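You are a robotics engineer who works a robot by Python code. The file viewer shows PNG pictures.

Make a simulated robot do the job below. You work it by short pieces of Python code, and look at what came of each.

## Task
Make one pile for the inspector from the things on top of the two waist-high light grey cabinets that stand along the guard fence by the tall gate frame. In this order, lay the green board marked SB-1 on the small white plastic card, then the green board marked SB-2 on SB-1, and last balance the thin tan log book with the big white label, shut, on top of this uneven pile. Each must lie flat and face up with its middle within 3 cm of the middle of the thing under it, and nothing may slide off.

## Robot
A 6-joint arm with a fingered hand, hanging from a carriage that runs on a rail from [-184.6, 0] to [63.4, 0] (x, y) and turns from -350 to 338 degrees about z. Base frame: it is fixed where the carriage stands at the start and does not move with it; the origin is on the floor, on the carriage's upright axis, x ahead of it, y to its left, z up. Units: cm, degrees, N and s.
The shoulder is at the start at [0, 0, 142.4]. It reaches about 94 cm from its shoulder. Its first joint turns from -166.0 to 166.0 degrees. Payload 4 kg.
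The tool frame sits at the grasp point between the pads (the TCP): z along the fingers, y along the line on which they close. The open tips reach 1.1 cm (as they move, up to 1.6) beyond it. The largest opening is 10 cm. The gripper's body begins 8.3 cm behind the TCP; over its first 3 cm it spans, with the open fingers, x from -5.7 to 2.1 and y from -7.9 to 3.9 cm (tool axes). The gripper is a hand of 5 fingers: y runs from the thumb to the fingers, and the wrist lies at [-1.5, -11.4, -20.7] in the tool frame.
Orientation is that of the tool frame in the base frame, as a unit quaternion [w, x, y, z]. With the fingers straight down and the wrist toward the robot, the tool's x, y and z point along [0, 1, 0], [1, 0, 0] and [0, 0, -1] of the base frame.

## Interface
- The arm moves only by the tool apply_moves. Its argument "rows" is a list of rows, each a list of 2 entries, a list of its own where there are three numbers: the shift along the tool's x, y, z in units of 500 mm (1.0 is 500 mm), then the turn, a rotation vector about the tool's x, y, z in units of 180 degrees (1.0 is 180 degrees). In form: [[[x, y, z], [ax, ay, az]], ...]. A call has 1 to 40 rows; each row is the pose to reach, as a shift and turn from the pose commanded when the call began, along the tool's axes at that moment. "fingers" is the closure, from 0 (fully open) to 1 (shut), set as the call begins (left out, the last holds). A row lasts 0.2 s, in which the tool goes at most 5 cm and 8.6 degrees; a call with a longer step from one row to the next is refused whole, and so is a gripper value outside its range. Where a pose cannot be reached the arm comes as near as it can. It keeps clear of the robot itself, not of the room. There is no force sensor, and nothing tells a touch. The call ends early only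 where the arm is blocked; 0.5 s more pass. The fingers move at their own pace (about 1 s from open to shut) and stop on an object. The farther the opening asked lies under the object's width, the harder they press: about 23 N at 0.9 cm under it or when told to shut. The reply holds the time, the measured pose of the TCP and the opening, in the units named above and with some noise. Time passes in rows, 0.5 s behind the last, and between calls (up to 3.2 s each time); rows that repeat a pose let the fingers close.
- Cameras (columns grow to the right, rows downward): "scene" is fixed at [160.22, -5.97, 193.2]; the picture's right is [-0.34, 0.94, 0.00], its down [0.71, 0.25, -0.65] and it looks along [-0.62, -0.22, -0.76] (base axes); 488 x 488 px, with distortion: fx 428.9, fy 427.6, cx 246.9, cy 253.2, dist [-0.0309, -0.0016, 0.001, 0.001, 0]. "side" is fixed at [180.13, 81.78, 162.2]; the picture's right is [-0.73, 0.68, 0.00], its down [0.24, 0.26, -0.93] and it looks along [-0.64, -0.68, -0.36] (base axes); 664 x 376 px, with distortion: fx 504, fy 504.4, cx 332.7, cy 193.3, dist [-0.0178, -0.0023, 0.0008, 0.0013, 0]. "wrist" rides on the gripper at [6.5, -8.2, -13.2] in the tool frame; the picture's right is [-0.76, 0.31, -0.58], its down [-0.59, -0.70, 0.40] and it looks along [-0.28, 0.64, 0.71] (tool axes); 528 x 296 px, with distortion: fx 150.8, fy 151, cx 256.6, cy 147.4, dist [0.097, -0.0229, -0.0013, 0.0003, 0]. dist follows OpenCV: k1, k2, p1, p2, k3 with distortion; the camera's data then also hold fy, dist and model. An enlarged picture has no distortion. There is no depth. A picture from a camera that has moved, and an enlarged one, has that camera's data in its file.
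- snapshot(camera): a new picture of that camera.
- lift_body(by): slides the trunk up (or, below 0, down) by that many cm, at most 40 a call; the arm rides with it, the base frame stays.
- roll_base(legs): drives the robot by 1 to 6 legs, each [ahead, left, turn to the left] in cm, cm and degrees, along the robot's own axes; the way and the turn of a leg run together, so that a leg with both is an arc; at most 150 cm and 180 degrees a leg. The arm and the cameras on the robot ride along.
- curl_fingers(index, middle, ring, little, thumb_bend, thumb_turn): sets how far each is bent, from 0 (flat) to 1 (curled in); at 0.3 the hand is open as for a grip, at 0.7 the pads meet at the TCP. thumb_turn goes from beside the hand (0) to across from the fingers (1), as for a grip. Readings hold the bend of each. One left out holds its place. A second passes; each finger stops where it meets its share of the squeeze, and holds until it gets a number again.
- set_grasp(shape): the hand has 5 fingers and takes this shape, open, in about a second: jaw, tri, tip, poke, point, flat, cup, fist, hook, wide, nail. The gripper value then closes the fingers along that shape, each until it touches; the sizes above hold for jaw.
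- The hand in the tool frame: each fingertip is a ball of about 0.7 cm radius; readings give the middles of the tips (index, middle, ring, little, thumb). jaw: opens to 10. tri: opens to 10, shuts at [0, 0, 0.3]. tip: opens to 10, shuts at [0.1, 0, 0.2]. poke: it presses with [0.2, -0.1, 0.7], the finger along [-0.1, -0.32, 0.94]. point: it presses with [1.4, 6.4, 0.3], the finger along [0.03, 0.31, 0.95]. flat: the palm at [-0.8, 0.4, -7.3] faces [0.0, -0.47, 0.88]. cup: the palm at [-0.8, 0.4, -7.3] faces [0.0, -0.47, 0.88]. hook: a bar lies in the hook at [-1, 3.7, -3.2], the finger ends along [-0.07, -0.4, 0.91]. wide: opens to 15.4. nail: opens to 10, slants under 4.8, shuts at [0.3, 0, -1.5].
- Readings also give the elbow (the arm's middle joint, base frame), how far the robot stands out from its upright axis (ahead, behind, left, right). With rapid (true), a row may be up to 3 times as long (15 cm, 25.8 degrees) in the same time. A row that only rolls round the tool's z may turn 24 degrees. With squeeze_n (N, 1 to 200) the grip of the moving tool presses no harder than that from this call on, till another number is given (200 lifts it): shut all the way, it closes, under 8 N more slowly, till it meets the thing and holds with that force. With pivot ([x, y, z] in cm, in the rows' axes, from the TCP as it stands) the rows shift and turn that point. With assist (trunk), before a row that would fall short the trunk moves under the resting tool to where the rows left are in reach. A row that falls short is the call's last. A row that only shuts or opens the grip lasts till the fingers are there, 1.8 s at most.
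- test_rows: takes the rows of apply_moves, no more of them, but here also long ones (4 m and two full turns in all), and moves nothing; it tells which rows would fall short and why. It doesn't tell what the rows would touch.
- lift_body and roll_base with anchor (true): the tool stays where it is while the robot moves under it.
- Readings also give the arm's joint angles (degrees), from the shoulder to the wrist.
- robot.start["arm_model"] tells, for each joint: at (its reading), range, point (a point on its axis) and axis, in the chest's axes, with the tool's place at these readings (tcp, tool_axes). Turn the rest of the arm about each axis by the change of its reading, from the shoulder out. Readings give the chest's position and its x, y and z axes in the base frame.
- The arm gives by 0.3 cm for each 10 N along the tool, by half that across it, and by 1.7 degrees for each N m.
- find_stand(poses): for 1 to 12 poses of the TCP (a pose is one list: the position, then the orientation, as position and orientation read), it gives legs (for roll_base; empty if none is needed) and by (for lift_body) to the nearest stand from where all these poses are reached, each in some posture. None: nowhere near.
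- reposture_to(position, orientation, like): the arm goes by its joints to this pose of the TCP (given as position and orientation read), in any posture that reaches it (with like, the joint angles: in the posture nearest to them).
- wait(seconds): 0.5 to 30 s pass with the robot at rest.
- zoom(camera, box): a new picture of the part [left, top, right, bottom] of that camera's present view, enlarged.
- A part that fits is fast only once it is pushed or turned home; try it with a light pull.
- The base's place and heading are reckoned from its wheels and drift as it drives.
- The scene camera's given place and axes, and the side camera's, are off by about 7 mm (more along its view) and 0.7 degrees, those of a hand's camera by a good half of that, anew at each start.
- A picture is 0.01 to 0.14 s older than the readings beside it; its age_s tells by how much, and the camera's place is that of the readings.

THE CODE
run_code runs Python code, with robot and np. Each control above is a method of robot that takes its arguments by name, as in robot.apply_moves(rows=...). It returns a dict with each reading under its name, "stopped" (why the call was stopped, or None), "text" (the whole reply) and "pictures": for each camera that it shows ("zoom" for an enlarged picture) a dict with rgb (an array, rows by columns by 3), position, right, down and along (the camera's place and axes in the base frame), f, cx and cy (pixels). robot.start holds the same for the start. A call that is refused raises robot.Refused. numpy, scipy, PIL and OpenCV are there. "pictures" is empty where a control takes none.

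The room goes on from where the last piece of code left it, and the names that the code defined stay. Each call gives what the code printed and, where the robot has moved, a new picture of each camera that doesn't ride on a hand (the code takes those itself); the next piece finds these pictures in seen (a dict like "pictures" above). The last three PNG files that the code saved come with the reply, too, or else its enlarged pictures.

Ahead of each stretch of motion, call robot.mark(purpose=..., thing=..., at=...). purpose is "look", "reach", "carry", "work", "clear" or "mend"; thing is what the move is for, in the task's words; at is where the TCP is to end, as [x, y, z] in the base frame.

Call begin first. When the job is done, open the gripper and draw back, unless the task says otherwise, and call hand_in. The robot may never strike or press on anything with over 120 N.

Request:
begin()

```text
The code runs in /workdir/runs/start0.
t: 0.0
position: [37.23, 4.38, 111.7]
orientation: [0.0, 0.707, 0.707, 0.0]
gripper_width: 10.01
shape: jaw
bend: [0.3, 0.3, 0.3, 0.3, 0.3, 0.98]
fingertips: [[0.58, 5.53, -0.07], [-1.17, 5.67, 0.37], [-2.75, 5.71, 0.0], [-4.31, 5.32, -2.11], [-0.02, -5.82, 0.34]]
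joint angles: [-4.4, 4.6, 0.0, 146.1, -6.5, -113.9, 9.4]
elbow: [6.58, 0.36, 105.69]
trunk travel left (down, up): [-37.7, 22.3]
robot x, y, heading: [0.14, 0.2, -0.2]
stands out: [44.4, 9.4, 12.8, 11.5]
chest position: [0.13, 0.04, 142.44]
chest axes: [[1.0, 0.0, 0.0], [0.0, 1.0, 0.0], [0.0, 0.0, 1.0]]
at 0 s; pictures: scene, side
```

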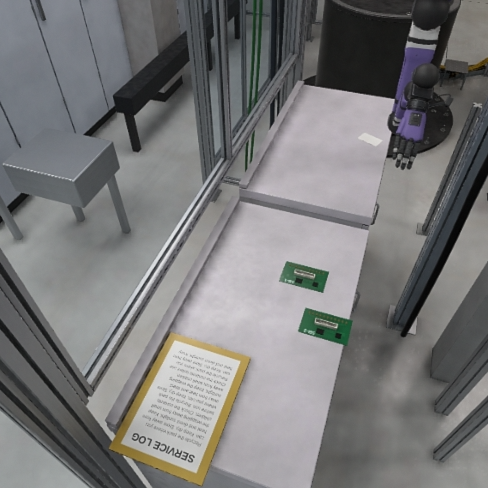

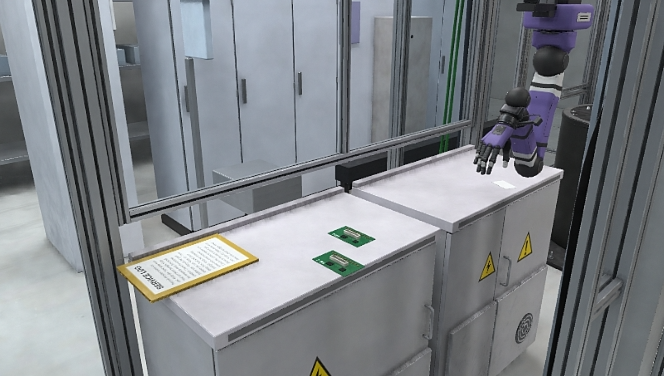

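```python
import numpy as np, cv2
from PIL import Image
print({k:v for k,v in robot.start.items() if k not in ('pictures','text')})
for k,p in robot.start['pictures'].items():
    print(k,{a:b for a,b in p.items() if a!='rgb'})
Z={}
Z['s_b']=robot.zoom(camera='scene',box=[265,250,365,350])['pictures']['zoom']
Z['s_c']=robot.zoom(camera='scene',box=[330,100,412,182])['pictures']['zoom']
Z['s_l']=robot.zoom(camera='scene',box=[100,320,268,488])['pictures']['zoom']
for k,p in Z.items():
    print(k,p['rgb'].shape,{a:b for a,b in p.items() if a!='rgb'})
    Image.fromarray(p['rgb']).save(k+'.png')
```

```text
{'stopped': None, 't': 0.0, 'position': [37.23, 4.38, 111.7], 'orientation': [0.0, 0.707, 0.707, 0.0], 'gripper_width': 10.01, 'shape': 'jaw', 'bend': [0.3, 0.3, 0.3, 0.3, 0.3, 0.98], 'fingertips': [[0.58, 5.53, -0.07], [-1.17, 5.67, 0.37], [-2.75, 5.71, 0.0], [-4.31, 5.32, -2.11], [-0.02, -5.82, 0.34]], 'joint angles': [-4.4, 4.6, 0.0, 146.1, -6.5, -113.9, 9.4], 'elbow': [6.58, 0.36, 105.69], 'trunk travel left (down, up)': [-37.7, 22.3], 'robot x, y, heading': [0.14, 0.2, -0.2], 'stands out': [44.4, 9.4, 12.8, 11.5], 'chest position': [0.13, 0.04, 142.44], 'chest axes': [[1.0, 0.0, 0.0], [0.0, 1.0, 0.0], [0.0, 0.0, 1.0]], 'arm_model': {'at': [-4.35, 4.59, 0.0, 146.05, -6.47, -113.87, 9.41], 'range': [[-164.0, 164.0], [-66.0, 124.0], [0.0, 0.0], [2.0, 147.0], [-84.0, 84.0], [-115.0, 115.0], [-172.0, 172.0]], 'point': [[0.0, 0.0, 10.28], [0.0, 0.0, 0.0], [0.89, 0.07, -11.1], [6.69, 0.51, -36.7], [22.15, 1.69, -16.77], [25.88, 2.85, -10.0], [30.09, 2.85, -15.6]], 'axis': [[0.0, 0.0, -1.0], [0.0759, -0.9971, 0.0], [0.0, 0.0, 0.0], [0.0759, -0.9971, 0.0], [0.8691, 0.0662, -0.4903], [0.1305, -0.9866, 0.0981], [0.6017, 0.0001, -0.7987]], 'slides': [False, False, False, False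, False, False, False], 'tcp': [37.3, 4.36, -30.7], 'tool_axes': [[0.0, 1.0, 0.0002], [1.0, 0.0, -0.0002], [-0.0002, 0.0002, -1.0]]}}
scene {'position': array([160.22,  -5.97, 193.2 ]), 'right': array([-0.336 ,  0.9419,  0.    ]), 'down': array([ 0.713 ,  0.2543, -0.6534]), 'along': array([-0.6155, -0.2195, -0.757 ]), 'f': 428.9, 'cx': 246.9, 'cy': 253.2, 'fy': 427.6, 'dist': array([-0.0309, -0.0016,  0.001 ,  0.001 ,  0.    ]), 'model': 'radial', 'age_s': 0.104}
wrist {'position': array([ 28.84,  11.03, 124.91]), 'right': array([ 0.3058, -0.7555,  0.5795]), 'down': array([-0.7025, -0.5898, -0.3982]), 'along': array([ 0.6427, -0.2853, -0.711 ]), 'f': 150.8, 'cx': 256.6, 'cy': 147.4, 'fy': 151.0, 'dist': array([ 0.097 , -0.0229, -0.0013,  0.0003,  0.    ]), 'model': 'radial', 'age_s': 0.036}
side {'position': array([180.13,  81.78, 162.2 ]), 'right': array([-0.7319,  0.6814,  0.    ]), 'down': array([ 0.2421,  0.26  , -0.9348]), 'along': array([-0.6369, -0.6842, -0.3553]), 'f': 504.0, 'cx': 332.7, 'cy': 193.3, 'fy': 504.4, 'dist': array([-0.0178, -0.0023,  0.0008,  0.0013,  0.    ]), 'model': 'radial', 'age_s': 0.084}
s_b (488, 488, 3) {'position': array([160.22,  -5.97, 193.2 ]), 'right': array([-0.336 ,  0.9419,  0.    ]), 'down': array([ 0.713 ,  0.2543, -0.6534]), 'along': array([-0.6155, -0.2195, -0.757 ]), 'f': 2080.9, 'cx': -87.3, 'cy': 15.8, 'age_s': 0.104}
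s_c (488, 488, 3) {'position': array([160.22,  -5.97, 193.2 ]), 'right': array([-0.336 ,  0.9419,  0.    ]), 'down': array([ 0.713 ,  0.2543, -0.6534]), 'along': array([-0.6155, -0.2195, -0.757 ]), 'f': 2506.1, 'cx': -485.6, 'cy': 906.4, 'age_s': 0.104}
s_l (488, 488, 3) {'position': array([160.22,  -5.97, 193.2 ]), 'right': array([-0.336 ,  0.9419,  0.    ]), 'down': array([ 0.713 ,  0.2543, -0.6534]), 'along': array([-0.6155, -0.2195, -0.757 ]), 'f': 1220.9, 'cx': 425.9, 'cy': -191.0, 'age_s': 0.104}
at 0 s; pictures: s_b.png, s_c.png, s_l.png
```

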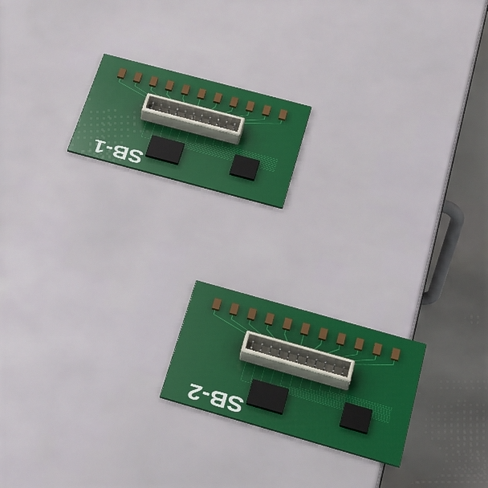

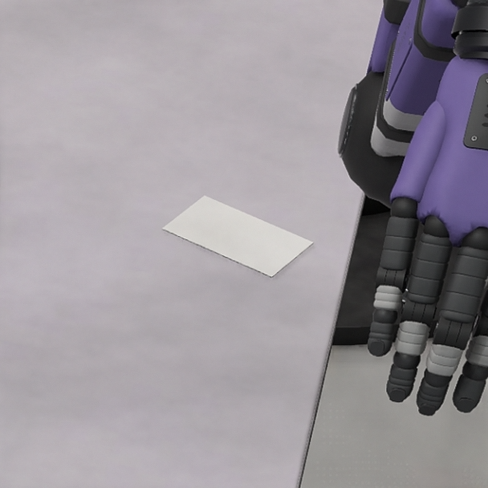

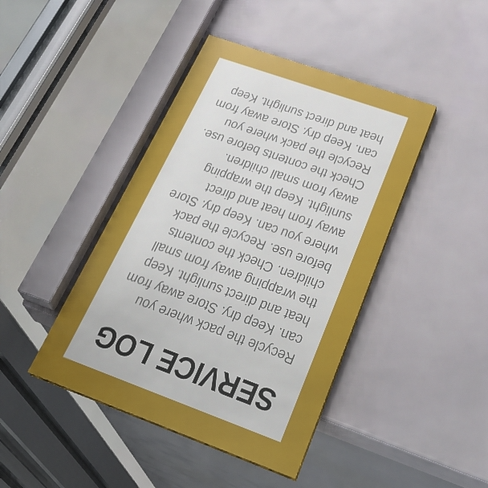

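```python
Z['d_b']=robot.zoom(camera='side',box=[290,215,400,285])['pictures']['zoom']
Z['d_c']=robot.zoom(camera='side',box=[460,150,570,215])['pictures']['zoom']
Z['d_l']=robot.zoom(camera='side',box=[105,215,275,315])['pictures']['zoom']
for k in ['d_b','d_c','d_l']:
    p=Z[k]
    print(k,p['rgb'].shape,{a:b for a,b in p.items() if a!='rgb'})
    Image.fromarray(p['rgb']).save(k+'.png')
```

```text
d_b (377, 664, 3) {'position': array([180.13,  81.78, 162.2 ]), 'right': array([-0.7319,  0.6814,  0.    ]), 'down': array([ 0.2421,  0.26  , -0.9348]), 'along': array([-0.6369, -0.6842, -0.3553]), 'f': 2714.3, 'cx': 265.8, 'cy': -117.0, 'age_s': 0.084}
d_c (377, 664, 3) {'position': array([180.13,  81.78, 162.2 ]), 'right': array([-0.7319,  0.6814,  0.    ]), 'down': array([ 0.2421,  0.26  , -0.9348]), 'along': array([-0.6369, -0.6842, -0.3553]), 'f': 2911.6, 'cx': -723.0, 'cy': 251.2, 'age_s': 0.084}
d_l (377, 664, 3) {'position': array([180.13,  81.78, 162.2 ]), 'right': array([-0.7319,  0.6814,  0.    ]), 'down': array([ 0.2421,  0.26  , -0.9348]), 'along': array([-0.6369, -0.6842, -0.3553]), 'f': 1889.7, 'cx': 869.8, 'cy': -81.5, 'age_s': 0.084}
at 0 s; pictures: d_b.png, d_c.png, d_l.png
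```

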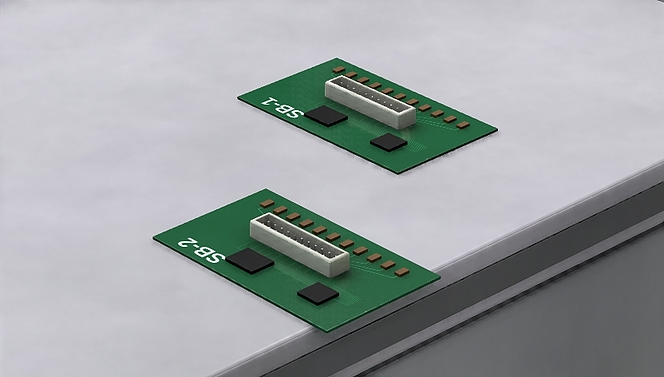

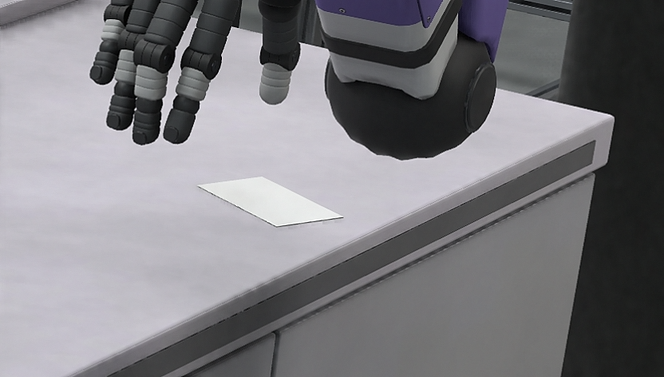

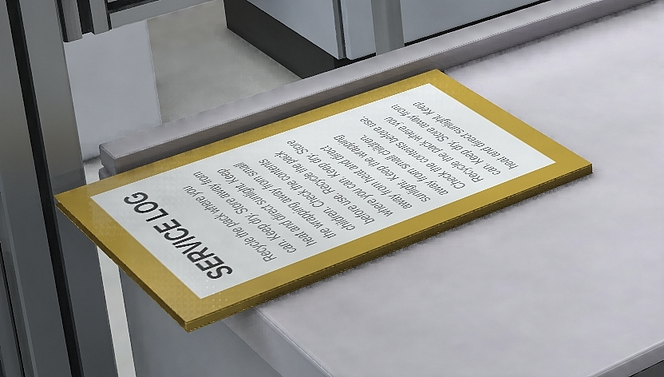

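```python
np.set_printoptions(precision=2,suppress=True,linewidth=150)
def ray(p,uv):
    u,v=uv
    if 'dist' in p:
        K=np.array([[p['f'],0,p['cx']],[0,p.get('fy',p['f']),p['cy']],[0,0,1]])
        x,y=cv2.undistortPointsIter(np.array([[[u,v]]],float),K,np.array(p['dist'],float),None,None,(3,100,1e-9))[0,0]
    else:
        x,y=(u-p['cx'])/p['f'],(v-p['cy'])/p['f']
    d=x*np.array(p['right'])+y*np.array(p['down'])+np.array(p['along'])
    return np.array(p['position'],float),d/np.linalg.norm(d)
def tri(*obs):
    A=np.zeros((3,3));b=np.zeros(3);rs=[]
    for p,uv in obs:
        o,d=ray(p,uv);M=np.eye(3)-np.outer(d,d);A+=M;b+=M@o;rs.append((o,M))
    X=np.linalg.solve(A,b)
    return X,[np.linalg.norm(M@(X-o)) for o,M in rs]
def onz(p,uv,z):
    o,d=ray(p,uv);return o+d*(z-o[2])/d[2]
def proj(p,X):
    X=np.atleast_2d(X)-np.array(p['position'])
    c=np.stack([X@p['right'],X@p['down'],X@p['along']],1)
    if 'dist' in p:
        K=np.array([[p['f'],0,p['cx']],[0,p.get('fy',p['f']),p['cy']],[0,0,1]])
        return cv2.projectPoints(c,np.zeros(3),np.zeros(3),K,np.array(p['dist'],float))[0][:,0]
    return c[:,:2]/c[:,2:]*p['f']+[p['cx'],p['cy']]
D={'sb1':('s_b',[(104,54),(311,106),(283,207),(67,152)],'d_b',[(336,57),(498,128),(397,172),(237,97)]),
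'sb2':('s_b',[(197,280),(426,344),(400,466),(160,397)],'d_b',[(267,188),(441,277),(326,331),(152,237)]),
'card':('s_c',[(205,195),(314,242),(272,276),(162,229)],'d_c',[(261,176),(343,217),(277,226),(197,186)]),
'book':('s_l',[(209,35),(436,106),(295,479),(28,372)],'d_l',[(437,69),(592,163),(186,322),(55,195)]),
'con1':('s_b',[(144,93),(245,118),(240,135),(140,110)],'d_b',[(341,74),(415,107),(399,115),(325,81)]),
'con2':('s_b',[(245,331),(355,361),(350,381),(240,350)],'d_b',[(268,212),(349,254),(331,262),(250,220)]),
}
P={}
for k,(a,ua,b,ub) in D.items():
    pts=[]
    for x,y in zip(ua,ub):
        X,e=tri((Z[a],x),(Z[b],y));pts.append(X);print(k,X,np.array(e))
    pts=np.array(pts);P[k]=pts
    print(' centre',pts.mean(0),'sides',np.linalg.norm(pts-np.roll(pts,-1,0),axis=1), 'ang',[round(np.degrees(np.arctan2(*(pts[(i+1)%4]-pts[i])[1::-1])),1) for i in range(4)])
w=robot.snapshot(camera='wrist')['pictures']['wrist']
Image.fromarray(w['rgb']).resize((1056,592),Image.LANCZOS).save('w.png')
Image.fromarray(robot.start['pictures']['scene']['rgb']).resize((976,976),Image.LANCZOS).save('sc.png')
Image.fromarray(robot.start['pictures']['side']['rgb']).resize((1328,752),Image.LANCZOS).save('sd.png')
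```

```text
sb1 [ 78.85 -21.99  95.64] [0.86 0.86]
sb1 [78.65 -9.2  95.58] [0.75 0.75]
sb1 [86.67 -9.13 95.71] [0.69 0.69]
sb1 [ 86.79 -21.94  95.64] [0.87 0.87]
 centre [ 82.74 -15.57  95.64] sides [12.79  8.01 12.82  7.94] ang [np.float64(90.9), np.float64(0.5), np.float64(-89.4), np.float64(-179.6)]
sb2 [ 93.12 -12.51  95.72] [0.75 0.75]
sb2 [93.06  0.29 95.64] [0.62 0.62]
sb2 [101.05   0.34  95.81] [0.58 0.58]
sb2 [101.12 -12.51  95.77] [0.72 0.72]
 centre [97.09 -6.1  95.74] sides [12.8   7.99 12.85  8.  ] ang [np.float64(90.3), np.float64(0.4), np.float64(-89.7), np.float64(180.0)]
card [  1.87 -11.12  94.92] [1.04 1.04]
card [ 5.04 -3.28 94.87] [0.95 0.95]
card [ 9.9  -5.36 94.88] [0.97 0.97]
card [  6.69 -13.2   94.8 ] [1.06 1.06]
 centre [ 5.87 -8.24 94.87] sides [8.46 5.29 8.47 5.25] ang [np.float64(68.0), np.float64(-23.3), np.float64(-112.3), np.float64(156.6)]
book [112.57 -43.16  96.56] [0.96 0.96]
book [112.45 -21.56  96.53] [0.79 0.79]
book [143.2  -21.4   96.83] [0.79 0.79]
book [143.18 -42.95  96.98] [0.95 0.95]
 centre [127.85 -32.27  96.72] sides [21.6  30.75 21.55 30.62] ang [np.float64(90.3), np.float64(0.3), np.float64(-90.0), np.float64(-179.6)]
con1 [ 81.67 -18.74  96.52] [0.88 0.88]
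con1 [ 81.76 -12.64  96.68] [0.75 0.75]
con1 [ 83.05 -12.62  96.62] [0.75 0.75]
con1 [ 83.05 -18.61  96.58] [0.87 0.87]
 centre [ 82.38 -15.65  96.6 ] sides [6.11 1.29 6.   1.39] ang [np.float64(89.1), np.float64(0.9), np.float64(-90.0), np.float64(-174.8)]
con2 [96.14 -9.16 96.68] [0.72 0.72]
con2 [96.1  -3.17 96.68] [0.63 0.63]
con2 [97.4  -3.16 96.71] [0.66 0.66]
con2 [97.42 -9.13 96.7 ] [0.72 0.72]
 centre [96.76 -6.16 96.69] sides [5.99 1.29 5.97 1.28] ang [np.float64(90.4), np.float64(0.5), np.float64(-89.8), np.float64(-178.7)]
at 0 s; pictures: w.png, sc.png, sd.png
```

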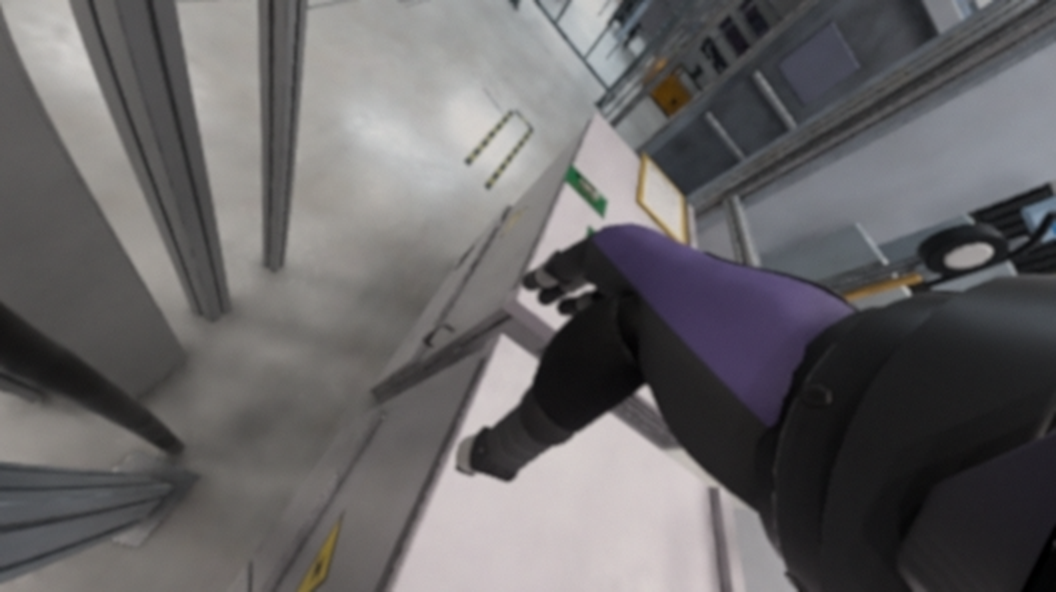

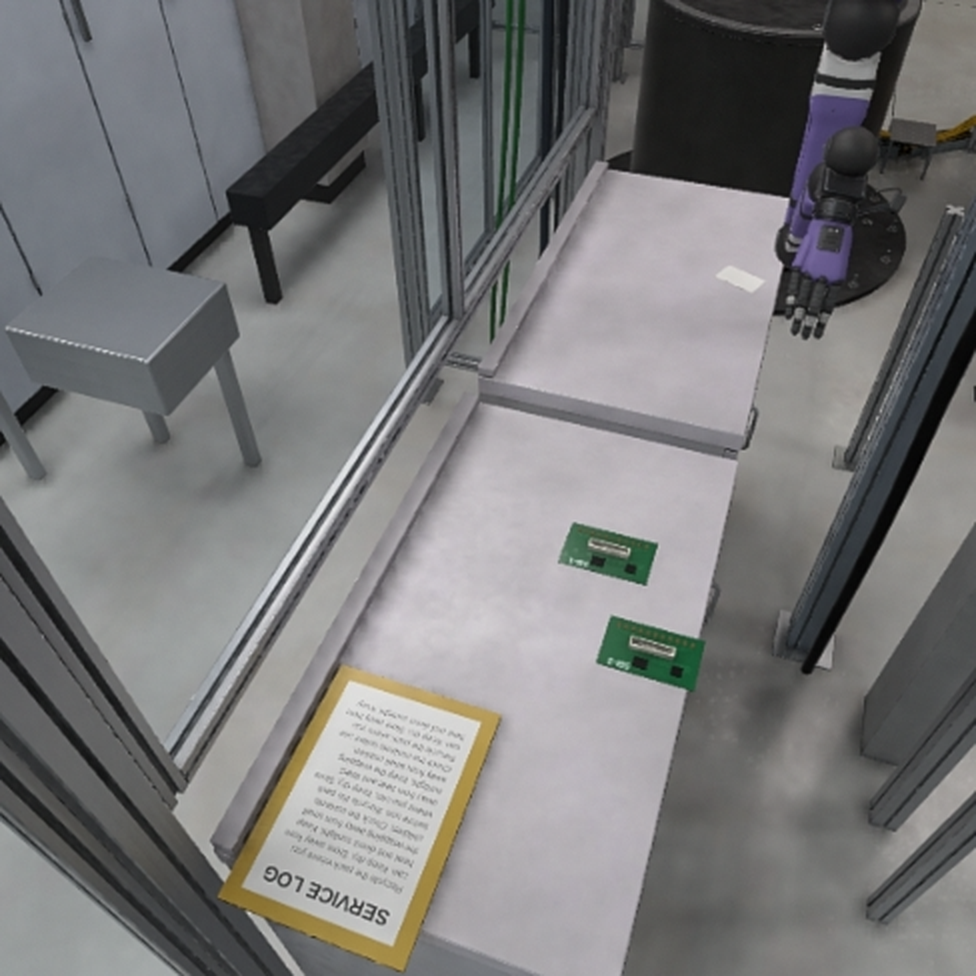

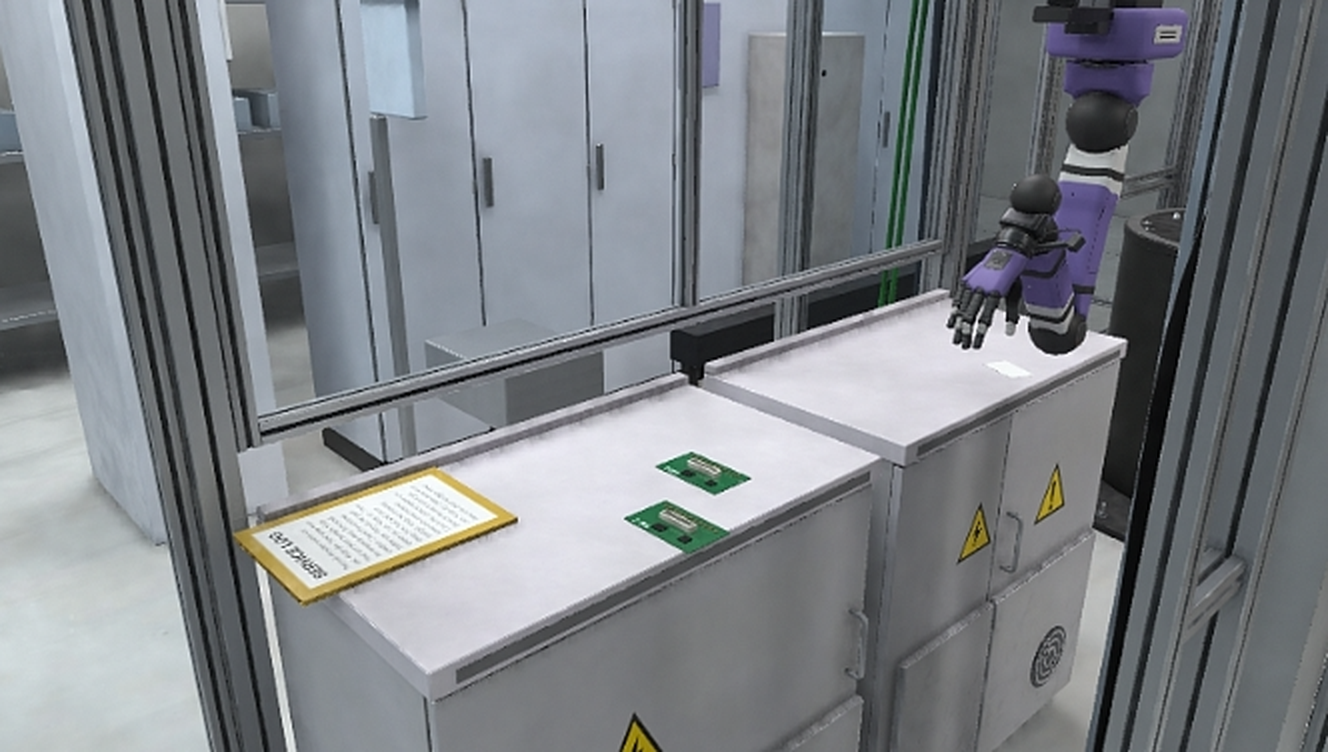

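```python
from scipy.spatial.transform import Rotation as Rot
def Rq(q): return Rot.from_quat([q[1],q[2],q[3],q[0]]).as_matrix()
def qR(R):
    q=Rot.from_matrix(R).as_quat();return [q[3],q[0],q[1],q[2]]
def zm(cam,box,name=None):
    p=robot.zoom(camera=cam,box=[float(b) for b in box])['pictures']['zoom'];p['cam']=cam
    if name: Z[name]=p;Image.fromarray(p['rgb']).save(name+'.png')
    return p
for k in Z: Z[k]['cam']='scene' if k[0]=='s' else 'side'
S0=robot.start
R0=Rq(S0['orientation']);tips0=np.array(S0['position'])+np.array(S0['fingertips'])@R0.T
a=zm('scene',[365,100,445,180],'s_h0');b=zm('side',[445,120,555,182],'d_h0')
print(tips0);print(proj(a,tips0));print(proj(b,tips0))
def show(p,name,pts=None,s=2,crop=None,r=None):
    im=cv2.resize(p['rgb'],None,fx=s,fy=s,interpolation=cv2.INTER_CUBIC)
    if pts is not None:
        for i,(u,v) in enumerate(pts):
            c=(int(round((u+.5)*s-.5)),int(round((v+.5)*s-.5)))
            cv2.drawMarker(im,c,(255,0,0),cv2.MARKER_CROSS,7,1)
            if r is not None: cv2.circle(im,c,int(round(np.atleast_1d(r)[i%np.size(r)]*s)),(255,255,0),1)
    if crop: im=im[int(crop[1]*s):int(crop[3]*s),int(crop[0]*s):int(crop[2]*s)]
    Image.fromarray(im).save(name+'.png')
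show(a,'a',proj(a,tips0));show(b,'b',proj(b,tips0))
c=zm('side',[105,255,215,317],'d_l2')
```

```text
[[ 42.76   4.96 111.77]
 [ 42.9    3.21 111.33]
 [ 42.94   1.63 111.7 ]
 [ 42.55   0.07 113.81]
 [ 31.41   4.36 111.36]]
[[261.63 387.51]
 [224.19 388.97]
 [194.83 377.24]
 [175.69 332.93]
 [269.7  269.49]]
[[249.14 326.4 ]
 [217.19 327.15]
 [191.13 313.69]
 [173.44 267.57]
 [350.03 285.84]]
at 0 s; pictures: a.png, b.png, d_l2.png
```

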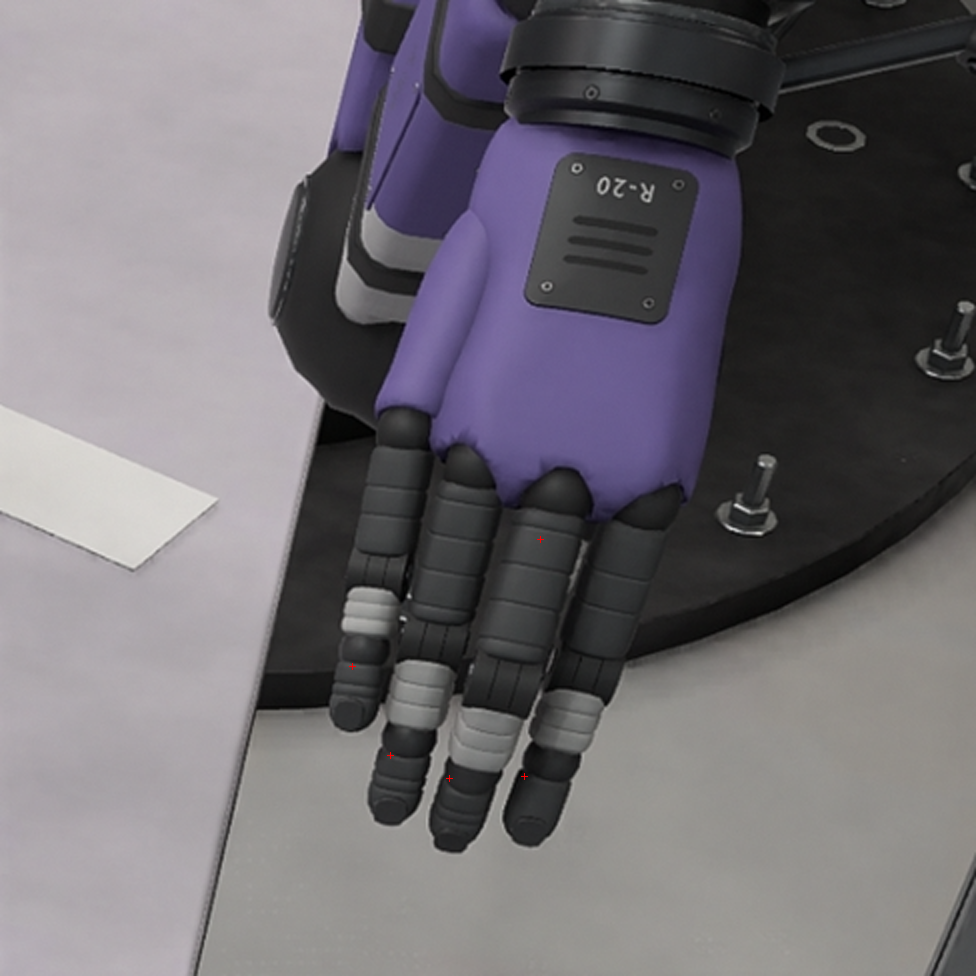

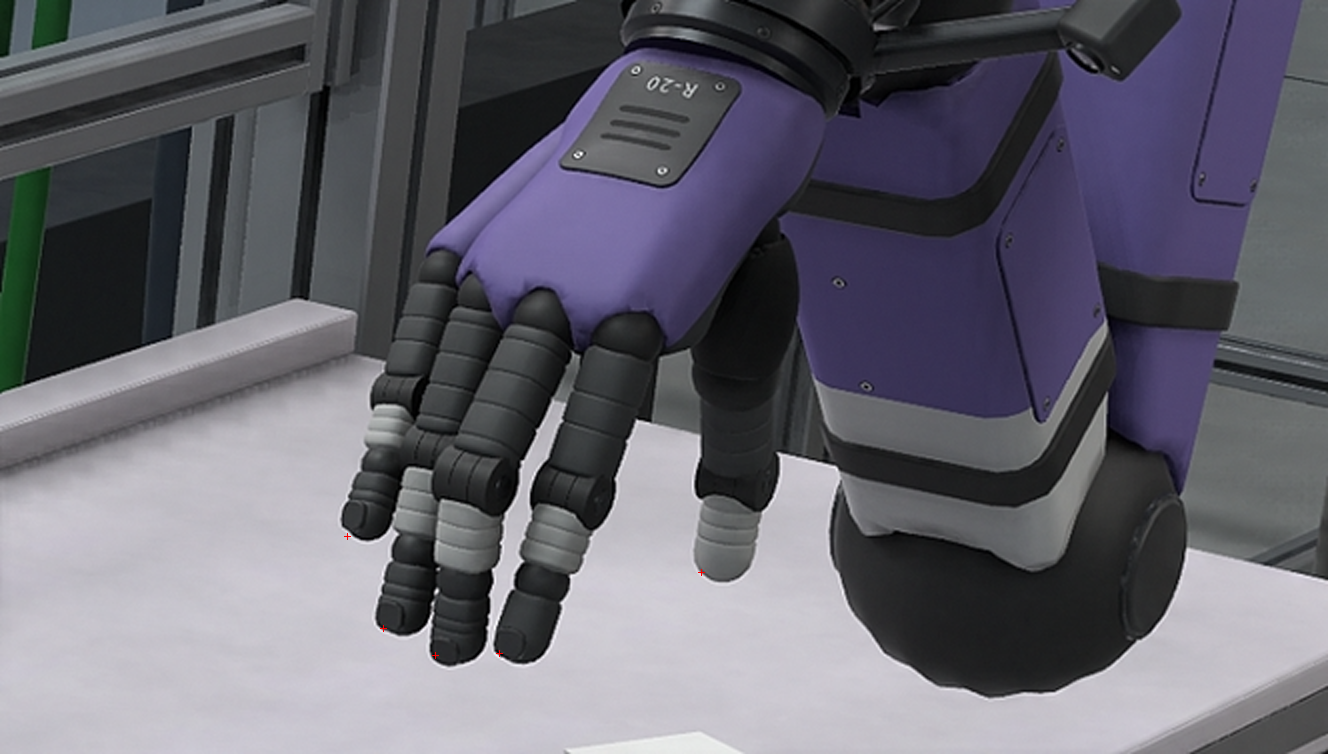

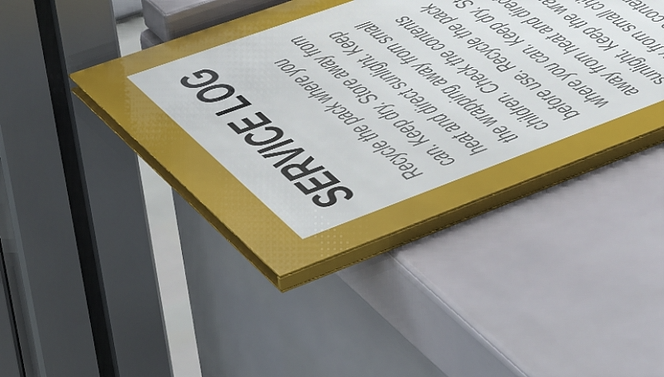

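```python
from scipy.optimize import least_squares
CAM0={k:{a:np.array(S0['pictures'][k][a],float) for a in ('position','right','down','along')} for k in ('scene','side')}
CAL={'scene':np.zeros(6),'side':np.zeros(6)}
def cc(p,cal=None):
    cal=CAL if cal is None else cal
    c=p['cam'];v=cal[c];Rr=Rot.from_rotvec(np.radians(v[3:])).as_matrix()
    q=dict(p);q['position']=CAM0[c]['position']+v[:3]
    for a in ('right','down','along'): q[a]=Rr@CAM0[c][a]
    return q
h=lambda u,v,s=2:((u+.5)/s-.5,(v+.5)/s-.5)
KN=[] # known points: (pic, uv, X, sigma px)
for i,uv in enumerate([(529,818),(455,826),(394,798),(353,706)]): KN.append((Z['s_h0'],h(*uv),tips0[i],2.5))
for i,uv in enumerate([(522,636),(457,638),(402,609),(366,515),(723,553)]): KN.append((Z['d_h0'],h(*uv),tips0[i],2.5))
def resid(x):
    cal={'scene':x[:6],'side':x[6:12]};zt=x[12];r=[]
    for c in cal: r+=list(cal[c][:3]/0.6)+list(cal[c][3:]/0.5)
    for p,uv,X,s in KN: r+=list((proj(cc(p,cal),X)[0]-uv)/s)
    for k,(a,ua,b,ub) in D.items():
        pa,pb=cc(Z[a],cal),cc(Z[b],cal);pts=[]
        for u1,u2 in zip(ua,ub):
            o1,d1=ray(pa,u1);o2,d2=ray(pb,u2);n=np.cross(d1,d2);n/=np.linalg.norm(n)
            r.append((o1-o2)@n/0.08);pts.append(tri((pa,u1),(pb,u2))[0])
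        pts=np.array(pts)
        if k in('sb1','sb2'): r+=list((pts[:,2]-zt-0.16)/0.08)
        if k=='card': r+=list((pts[:,2]-zt-0.08)/0.3)
        if k=='book': r+=list((pts[:,2]-pts[:,2].mean())/0.1)
    return np.array(r)
def calib():
    global ZT
    s=least_squares(resid,np.r_[CAL['scene'],CAL['side'],95]);CAL['scene']=s.x[:6];CAL['side']=s.x[6:12];ZT=s.x[12]
    print('cal',s.x,'cost',s.cost,len(s.fun));print('sd',np.sqrt(np.diag(np.linalg.inv(s.jac.T@s.jac))))
    for k,(a,ua,b,ub) in D.items():
        pts=np.array([tri((cc(Z[a]),x),(cc(Z[b]),y))[0] for x,y in zip(ua,ub)]);P[k]=pts
        print(k,'centre',pts.mean(0),'z',pts[:,2],'sides',np.linalg.norm(pts-np.roll(pts,-1,0),axis=1), 'ang',[float(round(np.degrees(np.arctan2(*(pts[(i+1)%4]-pts[i])[1::-1])),1)) for i in range(4)])
    return s
s=calib()
sc=dict(S0['pictures']['scene'],cam='scene');sd=dict(S0['pictures']['side'],cam='side')
for n,uv in dict(c1_front_far=(738,457),c1_front_near=(625,970),c2_front_near=(745,437),c2_front_far=(790,198),c1_end=(420,935),c1_back=(480,402)).items(): print(n,onz(cc(sc),h(*uv),ZT))
for n,uv in dict(c1_corner=(430,675),c1_front_far=(878,457),c2_front_near=(905,447),c2_front_far=(1126,339)).items(): print(n,onz(cc(sd),h(*uv),ZT))
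for n,uv in dict(post1=(805,650),post2=(848,462),post3=(885,735),post4=(880,820),post5=(875,912)).items(): print(n,onz(cc(sc),h(*uv),0))
zm('scene',[370,60,488,350],'s_posts');zm('side',[500,0,664,376],'d_posts');zm('side',[0,100,330,376],'d_left')
```

```text
cal [-0.58 -0.28 -0.13 -0.63  0.35 -0.39  0.04  0.38  0.18  0.18 -0.14  0.3  94.44] cost 8.992785761435908 70
sd [0.38 0.44 0.39 0.24 0.15 0.17 0.45 0.46 0.3  0.14 0.09 0.17 0.13]
sb1 centre [ 81.25 -16.8   94.61] z [94.64 94.59 94.66 94.57] sides [12.98  8.06 13.02  7.98] ang [90.6, 0.2, -89.8, 180.0]
sb2 centre [95.74 -7.28 94.58] z [94.6  94.53 94.62 94.58] sides [12.98  8.05 13.04  8.06] ang [90.1, 0.1, -89.9, 179.7]
card centre [ 4.51 -8.96 94.52] z [94.62 94.53 94.5  94.45] sides [8.52 5.25 8.54 5.21] ang [67.9, -23.9, -112.4, 155.8]
book centre [126.75 -34.16  95.19] z [95.13 95.22 95.21 95.18] sides [22.1  31.18 22.13 31.11] ang [89.9, -0.1, -90.2, 179.9]
con1 centre [ 80.91 -16.87  95.6 ] z [95.53 95.7  95.63 95.57] sides [6.2  1.29 6.09 1.4 ] ang [88.7, 0.5, -90.3, -175.1]
con2 centre [95.43 -7.33 95.57] z [95.57 95.57 95.58 95.57] sides [6.07 1.3  6.05 1.29] ang [90.2, 0.2, -90.0, -179.0]
c1_front_far [55.12 -1.96 94.44]
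c1_front_near [134.45  -1.5   94.44]
c2_front_near [50.08 -1.57 94.44]
c2_front_far [-31.68  -3.16  94.44]
c1_end [138.27 -23.01  94.44]
c1_back [ 56.02 -45.88  94.44]
c1_corner [137.83  -1.4   94.44]
c1_front_far [56.61 -2.15 94.44]
c2_front_near [50.22 -1.49 94.44]
c2_front_far [-31.96  -2.05  94.44]
post1 [20.71 29.55  0.  ]
post2 [-53.97  35.27   0.  ]
post3 [39.05 50.62  0.  ]
post4 [61.25 50.61  0.  ]
post5 [82.25 50.74  0.  ]
at 0 s; pictures: s_posts.png, d_posts.png, d_left.png
```

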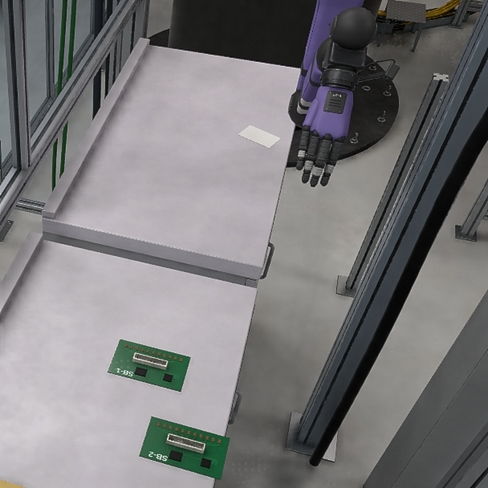

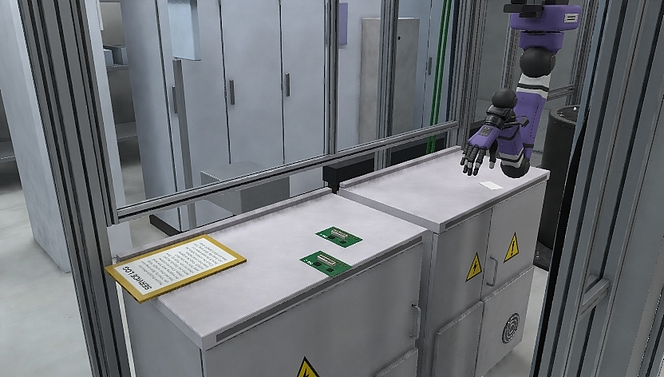

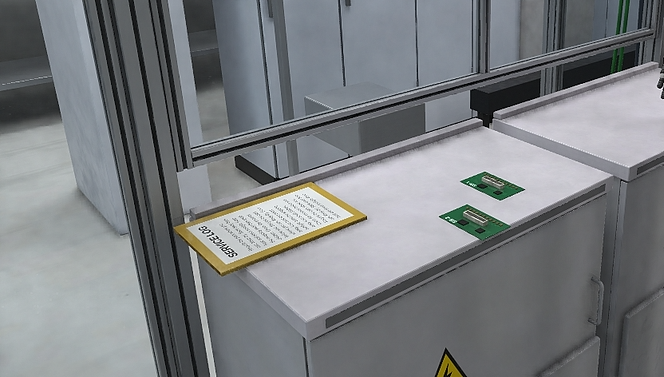

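```python
AM=S0['arm_model'];AT=np.array(AM['at']);PT=np.array(AM['point']);AX=np.array(AM['axis']);RG=np.array(AM['range'])
TA=np.array(AM['tool_axes']).T
def fk(q,ch=(0,0,142.4)):
    R=np.eye(3);t=np.zeros(3);pts=[]
    for i in range(7):
        pts.append(R@PT[i]+t)
        if i==2: continue
        Ri=Rot.from_rotvec(AX[i]/np.linalg.norm(AX[i])*np.radians(q[i]-AT[i])).as_matrix()
        t=t+R@(PT[i]-Ri@PT[i]);R=R@Ri
    return R@np.array(AM['tcp'])+t+ch,R@TA,np.array(pts)+ch
IDX=[0,1,3,4,5,6]
def ik(p,R,ch,q0):
    def f(x):
        q=np.zeros(7);q[IDX]=x;a,b,_=fk(q,ch);return np.r_[a-p,Rot.from_matrix(b@R.T).as_rotvec()*30]
    s=least_squares(f,np.clip(np.array(q0,float)[IDX],RG[IDX,0]+.01,RG[IDX,1]-.01),bounds=(RG[IDX,0],RG[IDX,1]))
    q=np.zeros(7);q[IDX]=s.x;return q,np.linalg.norm(s.fun)
def ikall(p,R,ch,n=25):
    rng=np.random.default_rng(0);out=[]
    for i in range(n):
        q,e=ik(np.array(p,float),R,np.array(ch,float),rng.uniform(RG[:,0],RG[:,1]))
        if e<0.05 and not any(np.abs(q-o).max()<2 for o in out): out.append(q)
    return out
def Rzy(z,y):
    z=np.array(z,float);z/=np.linalg.norm(z);y=np.array(y,float);y-=z*(y@z);y/=np.linalg.norm(y);return np.c_[np.cross(y,z),y,z]
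RD=Rzy([0,0,-1],[1,0,0])
def rep(n,p,R,ch):
    print(n,p,ch)
    for q in ikall(p,R,ch,14):
        pts=fk(q,np.array(ch,float))[2];print('   q',q.round(0),'elb',pts[3].round(0),'wr',pts[5].round(0))
rep('sb1',[80.9,-16.9,96],RD,[35,0,142.4])
rep('card',[4.2,-8.5,96],RD,[-35,0,142.4])
rep('card',[4.2,-8.5,96],RD,[-42,0,142.4])
rep('drag0',[126,-34,96],RD,[63,0,142.4])
def Rside(a):  # fingers toward -y, thumb on top, tool z raised by a degrees
    a=np.radians(a);return Rzy([0,-np.cos(a),np.sin(a)],[0,0,-1])
for a in (0,15):
  for ch in ([63,0,142.4],[63,0,155]):
    rep('side %d'%a,[108,0,95],Rside(a),ch)
```

```text
sb1 [80.9, -16.9, 96] [35, 0, 142.4]
card [4.2, -8.5, 96] [-35, 0, 142.4]
card [4.2, -8.5, 96] [-42, 0, 142.4]
   q [ 28.  11.   0. 109. -79. -73.  55.] elb [-33.  -5. 107.] wr [ -7. -10. 117.]
drag0 [126, -34, 96] [63, 0, 142.4]
   q [ 39.  52.   0.  35. -36. -50.  -3.] elb [ 88. -20. 122.] wr [115. -36. 117.]
side 0 [108, 0, 95] [63, 0, 142.4]
side 0 [108, 0, 95] [63, 0, 155]
side 15 [108, 0, 95] [63, 0, 142.4]
side 15 [108, 0, 95] [63, 0, 155]
at 0 s; pictures: none, as the robot has not moved
```

```python
def Rz(a): return Rot.from_euler('z',a,degrees=True).as_matrix()
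qA=np.array([0,20,0,70,0,-40,0.])
for zc in (155,160,164):
    for n,p,R,cx in (('sb1',[80.9,-16.9,96],RD,30),('sb2',[95.4,-7.3,96],RD,42),('card',[4.2,-8.5,96],Rz(25)@RD,-30),('drag',[121,-32,96],Rz(-28)@RD,63.4)):
        q,e=ik(np.array(p),R,np.array([cx,0,zc]),qA);print(zc,n,q.round(0),round(e,2),fk(q,np.array([cx,0,zc]))[2][3].round(0))
print('side')
for a in (0,12,25):
  for psi in (10,20,30,40):
    best=[]
    for zc in (150,155,160,164):
      for dx in (25,32,39,46,53,60):
        R=Rz(psi)@Rside(a);ch=np.array([-dx,0,zc])
        q,e=min((ik(np.array([0,0,98.]),R,ch,[-30,20,0,40,s4,-40,s6]) for s4,s6 in ((60,140),(60,-140),(-60,140),(-60,-140))),key=lambda t:t[1])
        if e<0.05 and q[3]>15: best.append((np.min(np.minimum(q-RG[:,0],RG[:,1]-q)[[4,5,6]]),zc,dx,q.round(0)))
    best.sort(key=lambda t:-t[0]);print(a,psi,len(best),[(b[1],b[2],b[3]) for b in best[:2]])
```

```text
155 sb1 [ 30.  12.   0.  79. -32. -54.   1.] 0.0 [ 40.  -6. 120.]
155 sb2 [ 15.  10.   0.  82. -15. -55.   1.] 0.0 [ 52.  -3. 119.]
155 card [ 47.  -4.   0. 100. -79. -54.  10.] 0.0 [-29.  -1. 118.]
155 drag [ 31.  32.   0.  50.  -3. -44.  -1.] 0.0 [ 83. -12. 125.]
160 sb1 [ 29.  13.   0.  69. -25. -46.  -5.] 0.0 [ 41.  -6. 125.]
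160 sb2 [ 14.  11.   0.  72. -12. -46.  -2.] 0.0 [ 53.  -3. 124.]
160 card [ 45.  -6.   0.  92. -65. -51.  -7.] 0.0 [-30.   0. 123.]
160 drag [ 31.  38.   0.  28.  -2. -30.  -1.] 0.0 [ 86. -13. 133.]
164 sb1 [ 29.  15.   0.  58. -22. -38. -10.] 0.0 [ 42.  -7. 129.]
164 sb2 [ 14.  13.   0.  62. -11. -38.  -4.] 0.0 [ 54.  -3. 129.]
164 card [ 44.  -6.   0.  83. -56. -47. -17.] 0.0 [-30.   0. 127.]
164 drag [ 31.  43.   0.  12.  -2. -17.  -2.] 1.81 [ 87. -14. 139.]
side
0 10 0 []
0 20 3 [(155, 46, array([ -36.,   34.,    0.,   24.,   81.,  -39., -139.])), (164, 32, array([ -51.,   19.,    0.,   28.,   81.,  -46., -123.]))]
0 30 9 [(160, 25, array([118., -62.,   0.,  83., -44.,  11., 126.])), (164, 25, array([118., -56.,   0.,  71., -44.,  15., 123.]))]
0 40 12 [(160, 25, array([112., -61.,   0.,  87., -45.,   4., 127.])), (164, 25, array([112., -54.,   0.,  75., -45.,   8., 124.]))]
12 10 0 []
12 20 0 []
12 30 5 [(155, 25, array([112., -62.,   0.,  82., -51.,  22., 126.])), (160, 25, array([112., -53.,   0.,  66., -53.,  27., 121.]))]
12 40 10 [(155, 25, array([106., -60.,   0.,  86., -51.,  16., 129.])), (160, 25, array([106., -52.,   0.,  71., -53.,  20., 124.]))]
25 10 0 []
25 20 0 []
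25 30 5 [(150, 25, array([109., -60.,   0.,  78., -62.,  33., 121.])), (155, 25, array([108., -49.,   0.,  59., -67.,  37., 112.]))]
25 40 7 [(150, 25, array([102., -58.,   0.,  83., -60.,  27., 126.])), (155, 25, array([101., -49.,   0.,  66., -64.,  31., 119.]))]
at 0 s; pictures: none, as the robot has not moved
```

```python
for a in (0,12,25):
  for psi in (0,15):
    for zc in (150,157,162):
      out=[]
      for dx in (0,10,20,30):
        R=Rz(psi)@Rside(a);ch=np.array([-dx,0,zc])
        q,e=ik(np.array([0,0,98.]),R,ch,[110,-50,0,60,-20,40,140])
        pts=fk(q,ch)[2]
        out.append(f"dx{dx}:"+(str(q[IDX].round(0).astype(int).tolist())+' e'+str(pts[3].round(0).astype(int).tolist()) if e<0.05 else 'no'))
      print(a,psi,zc,' '.join(out))
```

```text
0 0 150 dx0:no dx10:no dx20:no dx30:no
0 0 157 dx0:no dx10:no dx20:no dx30:no
0 0 162 dx0:no dx10:[112, -62, 81, -21, 29, 156] e[2, 29, 141] dx20:[127, -62, 71, -35, 32, 135] e[-1, 24, 141] dx30:[138, -57, 49, -49, 38, 111] e[-8, 20, 139]
0 15 150 dx0:no dx10:no dx20:no dx30:no
0 15 157 dx0:no dx10:no dx20:no dx30:no
0 15 162 dx0:no dx10:[99, -61, 84, -21, 25, 156] e[-5, 30, 141] dx20:[118, -61, 77, -36, 23, 134] e[-6, 27, 141] dx30:[132, -59, 61, -47, 24, 113] e[-10, 22, 140]
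12 0 150 dx0:no dx10:no dx20:no dx30:no
12 0 157 dx0:no dx10:[110, -63, 80, -25, 43, 154] e[0, 29, 137] dx20:[123, -61, 68, -44, 45, 130] e[-3, 26, 136] dx30:no
12 0 162 dx0:no dx10:[109, -54, 65, -27, 49, 151] e[-1, 26, 137] dx20:[122, -48, 45, -52, 52, 120] e[-7, 21, 134] dx30:no
12 15 150 dx0:no dx10:no dx20:no dx30:no
12 15 157 dx0:no dx10:[96, -62, 83, -25, 39, 155] e[-7, 31, 136] dx20:[114, -61, 75, -44, 36, 132] e[-8, 28, 135] dx30:[128, -57, 57, -60, 34, 107] e[-12, 23, 134]
12 15 162 dx0:no dx10:[95, -53, 68, -27, 45, 152] e[-7, 27, 137] dx20:[113, -50, 56, -48, 42, 125] e[-10, 24, 135] dx30:no
25 0 150 dx0:no dx10:[107, -65, 83, -31, 56, 150] e[-1, 31, 131] dx20:[120, -61, 68, -59, 55, 120] e[-4, 27, 129] dx30:no
25 0 157 dx0:no dx10:[106, -52, 60, -37, 64, 142] e[-3, 26, 131] dx20:no dx30:no
25 0 162 dx0:no dx10:no dx20:no dx30:no
25 15 150 dx0:no dx10:[94, -64, 86, -30, 52, 152] e[-8, 32, 130] dx20:[110, -62, 76, -54, 46, 126] e[-9, 29, 129] dx30:[125, -56, 55, -76, 40, 98] e[-14, 24, 126]
25 15 157 dx0:no dx10:[92, -52, 65, -35, 60, 145] e[-9, 27, 131] dx20:[108, -42, 40, -71, 56, 104] e[-13, 21, 127] dx30:no
25 15 162 dx0:no dx10:no dx20:no dx30:no
at 0 s; pictures: none, as the robot has not moved
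```

```python
ST={}
def upd(r,sync=False,quiet=False):
    ST['r']=r
    if sync or r.get('stopped'):
        ST['P']=np.array(r['position'],float);ST['R']=Rq(r['orientation'])
    if not quiet:
        print('t',r['t'],'stop',r['stopped'],'pos',r['position'],'q',r['orientation'],'w',r['gripper_width'],'J',r['joint angles'],'base',r['robot x, y, heading'],'chest',r['chest position'])
        print('   bend',r['bend'],'tips',r['fingertips'])
    return r
def rows_of(poses):
    return [[(ST['R'].T@(p-ST['P'])/50).tolist(),(Rot.from_matrix(ST['R'].T@R).as_rotvec()/np.pi).tolist()] for p,R in poses]
def run(poses,**kw):
    r=robot.apply_moves(rows=rows_of(poses),**kw)
    ST['P'],ST['R']=np.array(poses[-1][0],float),poses[-1][1]
    upd(r);print('   cmd',ST['P'],'err',np.array(r['position'])-ST['P'],'rot err',np.degrees(Rot.from_matrix(Rq(r['orientation'])@ST['R'].T).as_rotvec()))
    if r['stopped'] or 'short' in r['text']: print(r['text'])
    return r
def retime(dense,v=4.0,w=7.0,acc=3):
    # dense list of poses -> rows with eased ends
    d=[0]+[max(np.linalg.norm(b[0]-a[0])/v,np.degrees(Rot.from_matrix(b[1]@a[1].T).magnitude())/w,1e-9) for a,b in zip(dense,dense[1:])]
    s=np.cumsum(d);L=s[-1];n=max(1,int(np.ceil(L)))
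    while True:
        sp=np.minimum(1,np.minimum(np.arange(1,n+1),np.arange(n,0,-1))/acc)
        if sp.sum()>=L: break
        n+=1
    ss=np.cumsum(sp)/sp.sum()*L;out=[]
    for x in ss:
        i=min(max(np.searchsorted(s,x),1),len(s)-1);f=min(1,(x-s[i-1])/(s[i]-s[i-1]));a,b=dense[i-1],dense[i]
        out.append((a[0]+f*(b[0]-a[0]),Rot.from_rotvec(f*Rot.from_matrix(b[1]@a[1].T).as_rotvec()).as_matrix()@a[1]))
    return out
def line(*wps,blend=0.0,start=None):
    # dense path through waypoints (p,R), corners rounded
    w=[start or (ST['P'],ST['R'])]+[(np.array(p,float),R) for p,R in wps];R0=w[0][1];out=[]
    for a,b in zip(w,w[1:]):
        rv=Rot.from_matrix(b[1]@a[1].T).as_rotvec();n=max(2,int(max(np.linalg.norm(b[0]-a[0])/0.1,np.degrees(np.linalg.norm(rv))/0.2)))
        for f in np.arange(n)/n: out.append((a[0]+f*(b[0]-a[0]),Rot.from_rotvec(f*rv).as_matrix()@a[1]))
    out.append(w[-1])
    if blend>0:
        k=int(blend/0.1);Pp=np.array([o[0] for o in out]);N=len(Pp)
        out=[(Pp[i-min(k,i,N-1-i):i+min(k,i,N-1-i)+1].mean(0),out[i][1]) for i in range(N)]
    return out
robot.mark(purpose='reach',thing='green board SB-1',at=[80.9,-16.9,95.9])
upd(robot.lift_body(by=17.6),True)
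upd(robot.roll_base(legs=[[30,0,0]]),True)
upd(robot.set_grasp(shape='tri'),True)
r=ST['r'];ch=np.array(r['chest position']);q0=np.array(r['joint angles'])
print('fk check',fk(q0,ch)[0],r['position'])
q1,e=ik(np.array([80.9,-16.9,104]),RD,ch,qA);print(q1,e)
dense=[fk(q0+(q1-q0)*f,ch)[:2] for f in np.linspace(0,1,60)]
for p,R in dense[::8]: print(p,np.degrees(Rot.from_matrix(R@RD.T).as_rotvec()))
```

```text
t 2.7 stop None pos [37.41, 4.38, 129.25] q [0.0, 0.707, 0.707, 0.0] w 10.01 J [-4.4, 4.5, 0.0, 146.0, -6.5, -113.8, 9.5] base [0.14, 0.2, -0.2] chest [0.03, -0.06, 159.99]
   bend [0.3, 0.3, 0.3, 0.3, 0.3, 0.98] tips [[0.58, 5.53, -0.07], [-1.17, 5.67, 0.37], [-2.75, 5.71, 0.0], [-4.31, 5.32, -2.11], [-0.02, -5.82, 0.34]]
t 4.9 stop None pos [67.24, 4.4, 129.28] q [0.0, 0.707, 0.708, 0.0] w 10.01 J [-4.4, 4.6, 0.0, 146.1, -6.5, -113.9, 9.5] base [30.03, -0.22, 0.1] chest [29.97, 0.02, 159.99]
   bend [0.3, 0.3, 0.3, 0.3, 0.3, 0.98] tips [[0.58, 5.53, -0.07], [-1.17, 5.67, 0.37], [-2.75, 5.71, 0.0], [-4.31, 5.32, -2.11], [-0.02, -5.82, 0.34]]
t 5.8 stop None pos [67.16, 4.43, 129.32] q [0.0, 0.707, 0.708, 0.0] w 9.97 J [-4.4, 4.6, 0.0, 146.1, -6.5, -113.9, 9.5] base [30.13, -0.06, 0.2] chest [30.07, 0.04, 159.97]
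   bend [0.31, 0.3, 0.91, 0.9, 0.29, 0.98] tips [[0.78, 5.52, 0.0], [-0.89, 5.74, 0.48], [-2.43, -1.51, -3.56], [-3.43, -1.25, -3.97], [-0.02, -5.82, 0.34]]
fk check [ 67.36   4.43 129.3 ] [67.16, 4.43, 129.32]
[ 31.32  12.71   0.    84.33 -37.18 -58.84   7.08] 1.771569595774033e-11
[ 67.36   4.43 129.3 ] [ 0.04 -0.02 -0.01]
[ 71.49   1.38 126.71] [-3.03 -0.22 -1.4 ]
[ 74.94  -1.88 123.72] [-5.34 -0.12 -2.04]
[ 77.67  -5.19 120.37] [-6.72  0.18 -2.08]
[ 79.64  -8.42 116.75] [-7.06  0.53 -1.7 ]
[ 80.84 -11.42 112.94] [-6.28  0.78 -1.1 ]
[ 81.31 -14.06 109.09] [-4.38  0.75 -0.49]
[ 81.12 -16.22 105.34] [-1.39  0.31 -0.07]
at 6 s; pictures: scene, side
```

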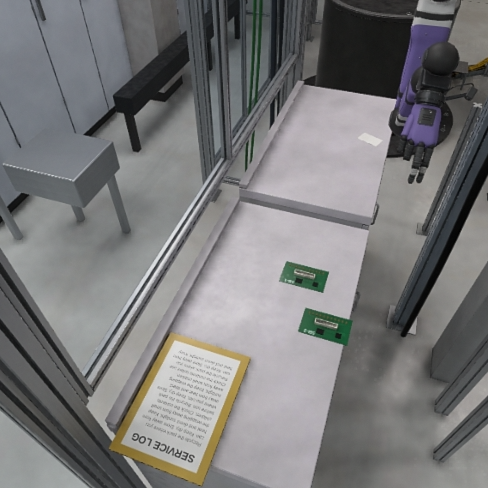

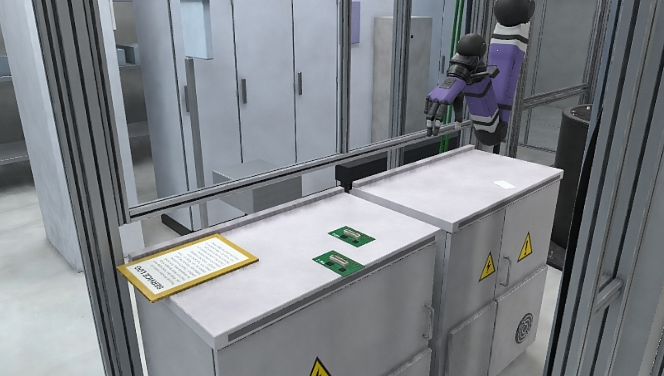

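```python
def tipsW(r=None):
    r=r or ST['r'];return np.array(r['position'])+np.array(r['fingertips'])@Rq(r['orientation']).T
def zat(cam,X,name,half=40):
    base=dict(S0['pictures'][cam],cam=cam);u,v=proj(cc(base),X)[0]
    W,H=(488,488) if cam=='scene' else (664,376);hw=half*W/488;hh=half*H/488
    u=np.clip(u,hw,W-hw);v=np.clip(v,hh,H-hh)
    return zm(cam,[u-hw,v-hh,u+hw,v+hh],name)
T1=tipsW();zat('scene',T1[:2].mean(0),'s_h1');zat('side',T1[:2].mean(0),'d_h1')
ST['P']=np.array([67.22,4.41,129.29]);ST['R']=RD
goal=np.array([80.9,-16.9,100.0])
q1,e=ik(goal+[0,0,3],RD,ch,qA)
a0=fk(q0,ch)[0];off=ST['P']-a0
dense=[(fk(q0+(q1-q0)*f,ch)[0]+off*(1-f),fk(q0+(q1-q0)*f,ch)[1]) for f in np.linspace(0,1,300)]
dense+=line((goal,RD),start=dense[-1])[1:]
poses=retime(dense,v=3.8)
print(len(poses));print(robot.test_rows(rows=rows_of(poses))['text'])
```

```text
13
every row is in reach
fingertips at the last pose, as now bent (base frame): [[86.4, -16.0, 100.0], [86.6, -17.7, 99.6], [79.4, -19.2, 103.6], [79.6, -20.3, 104.0], [75.1, -16.8, 99.7]]
at 6 s; pictures: scene, side, s_h1.png, d_h1.png
```

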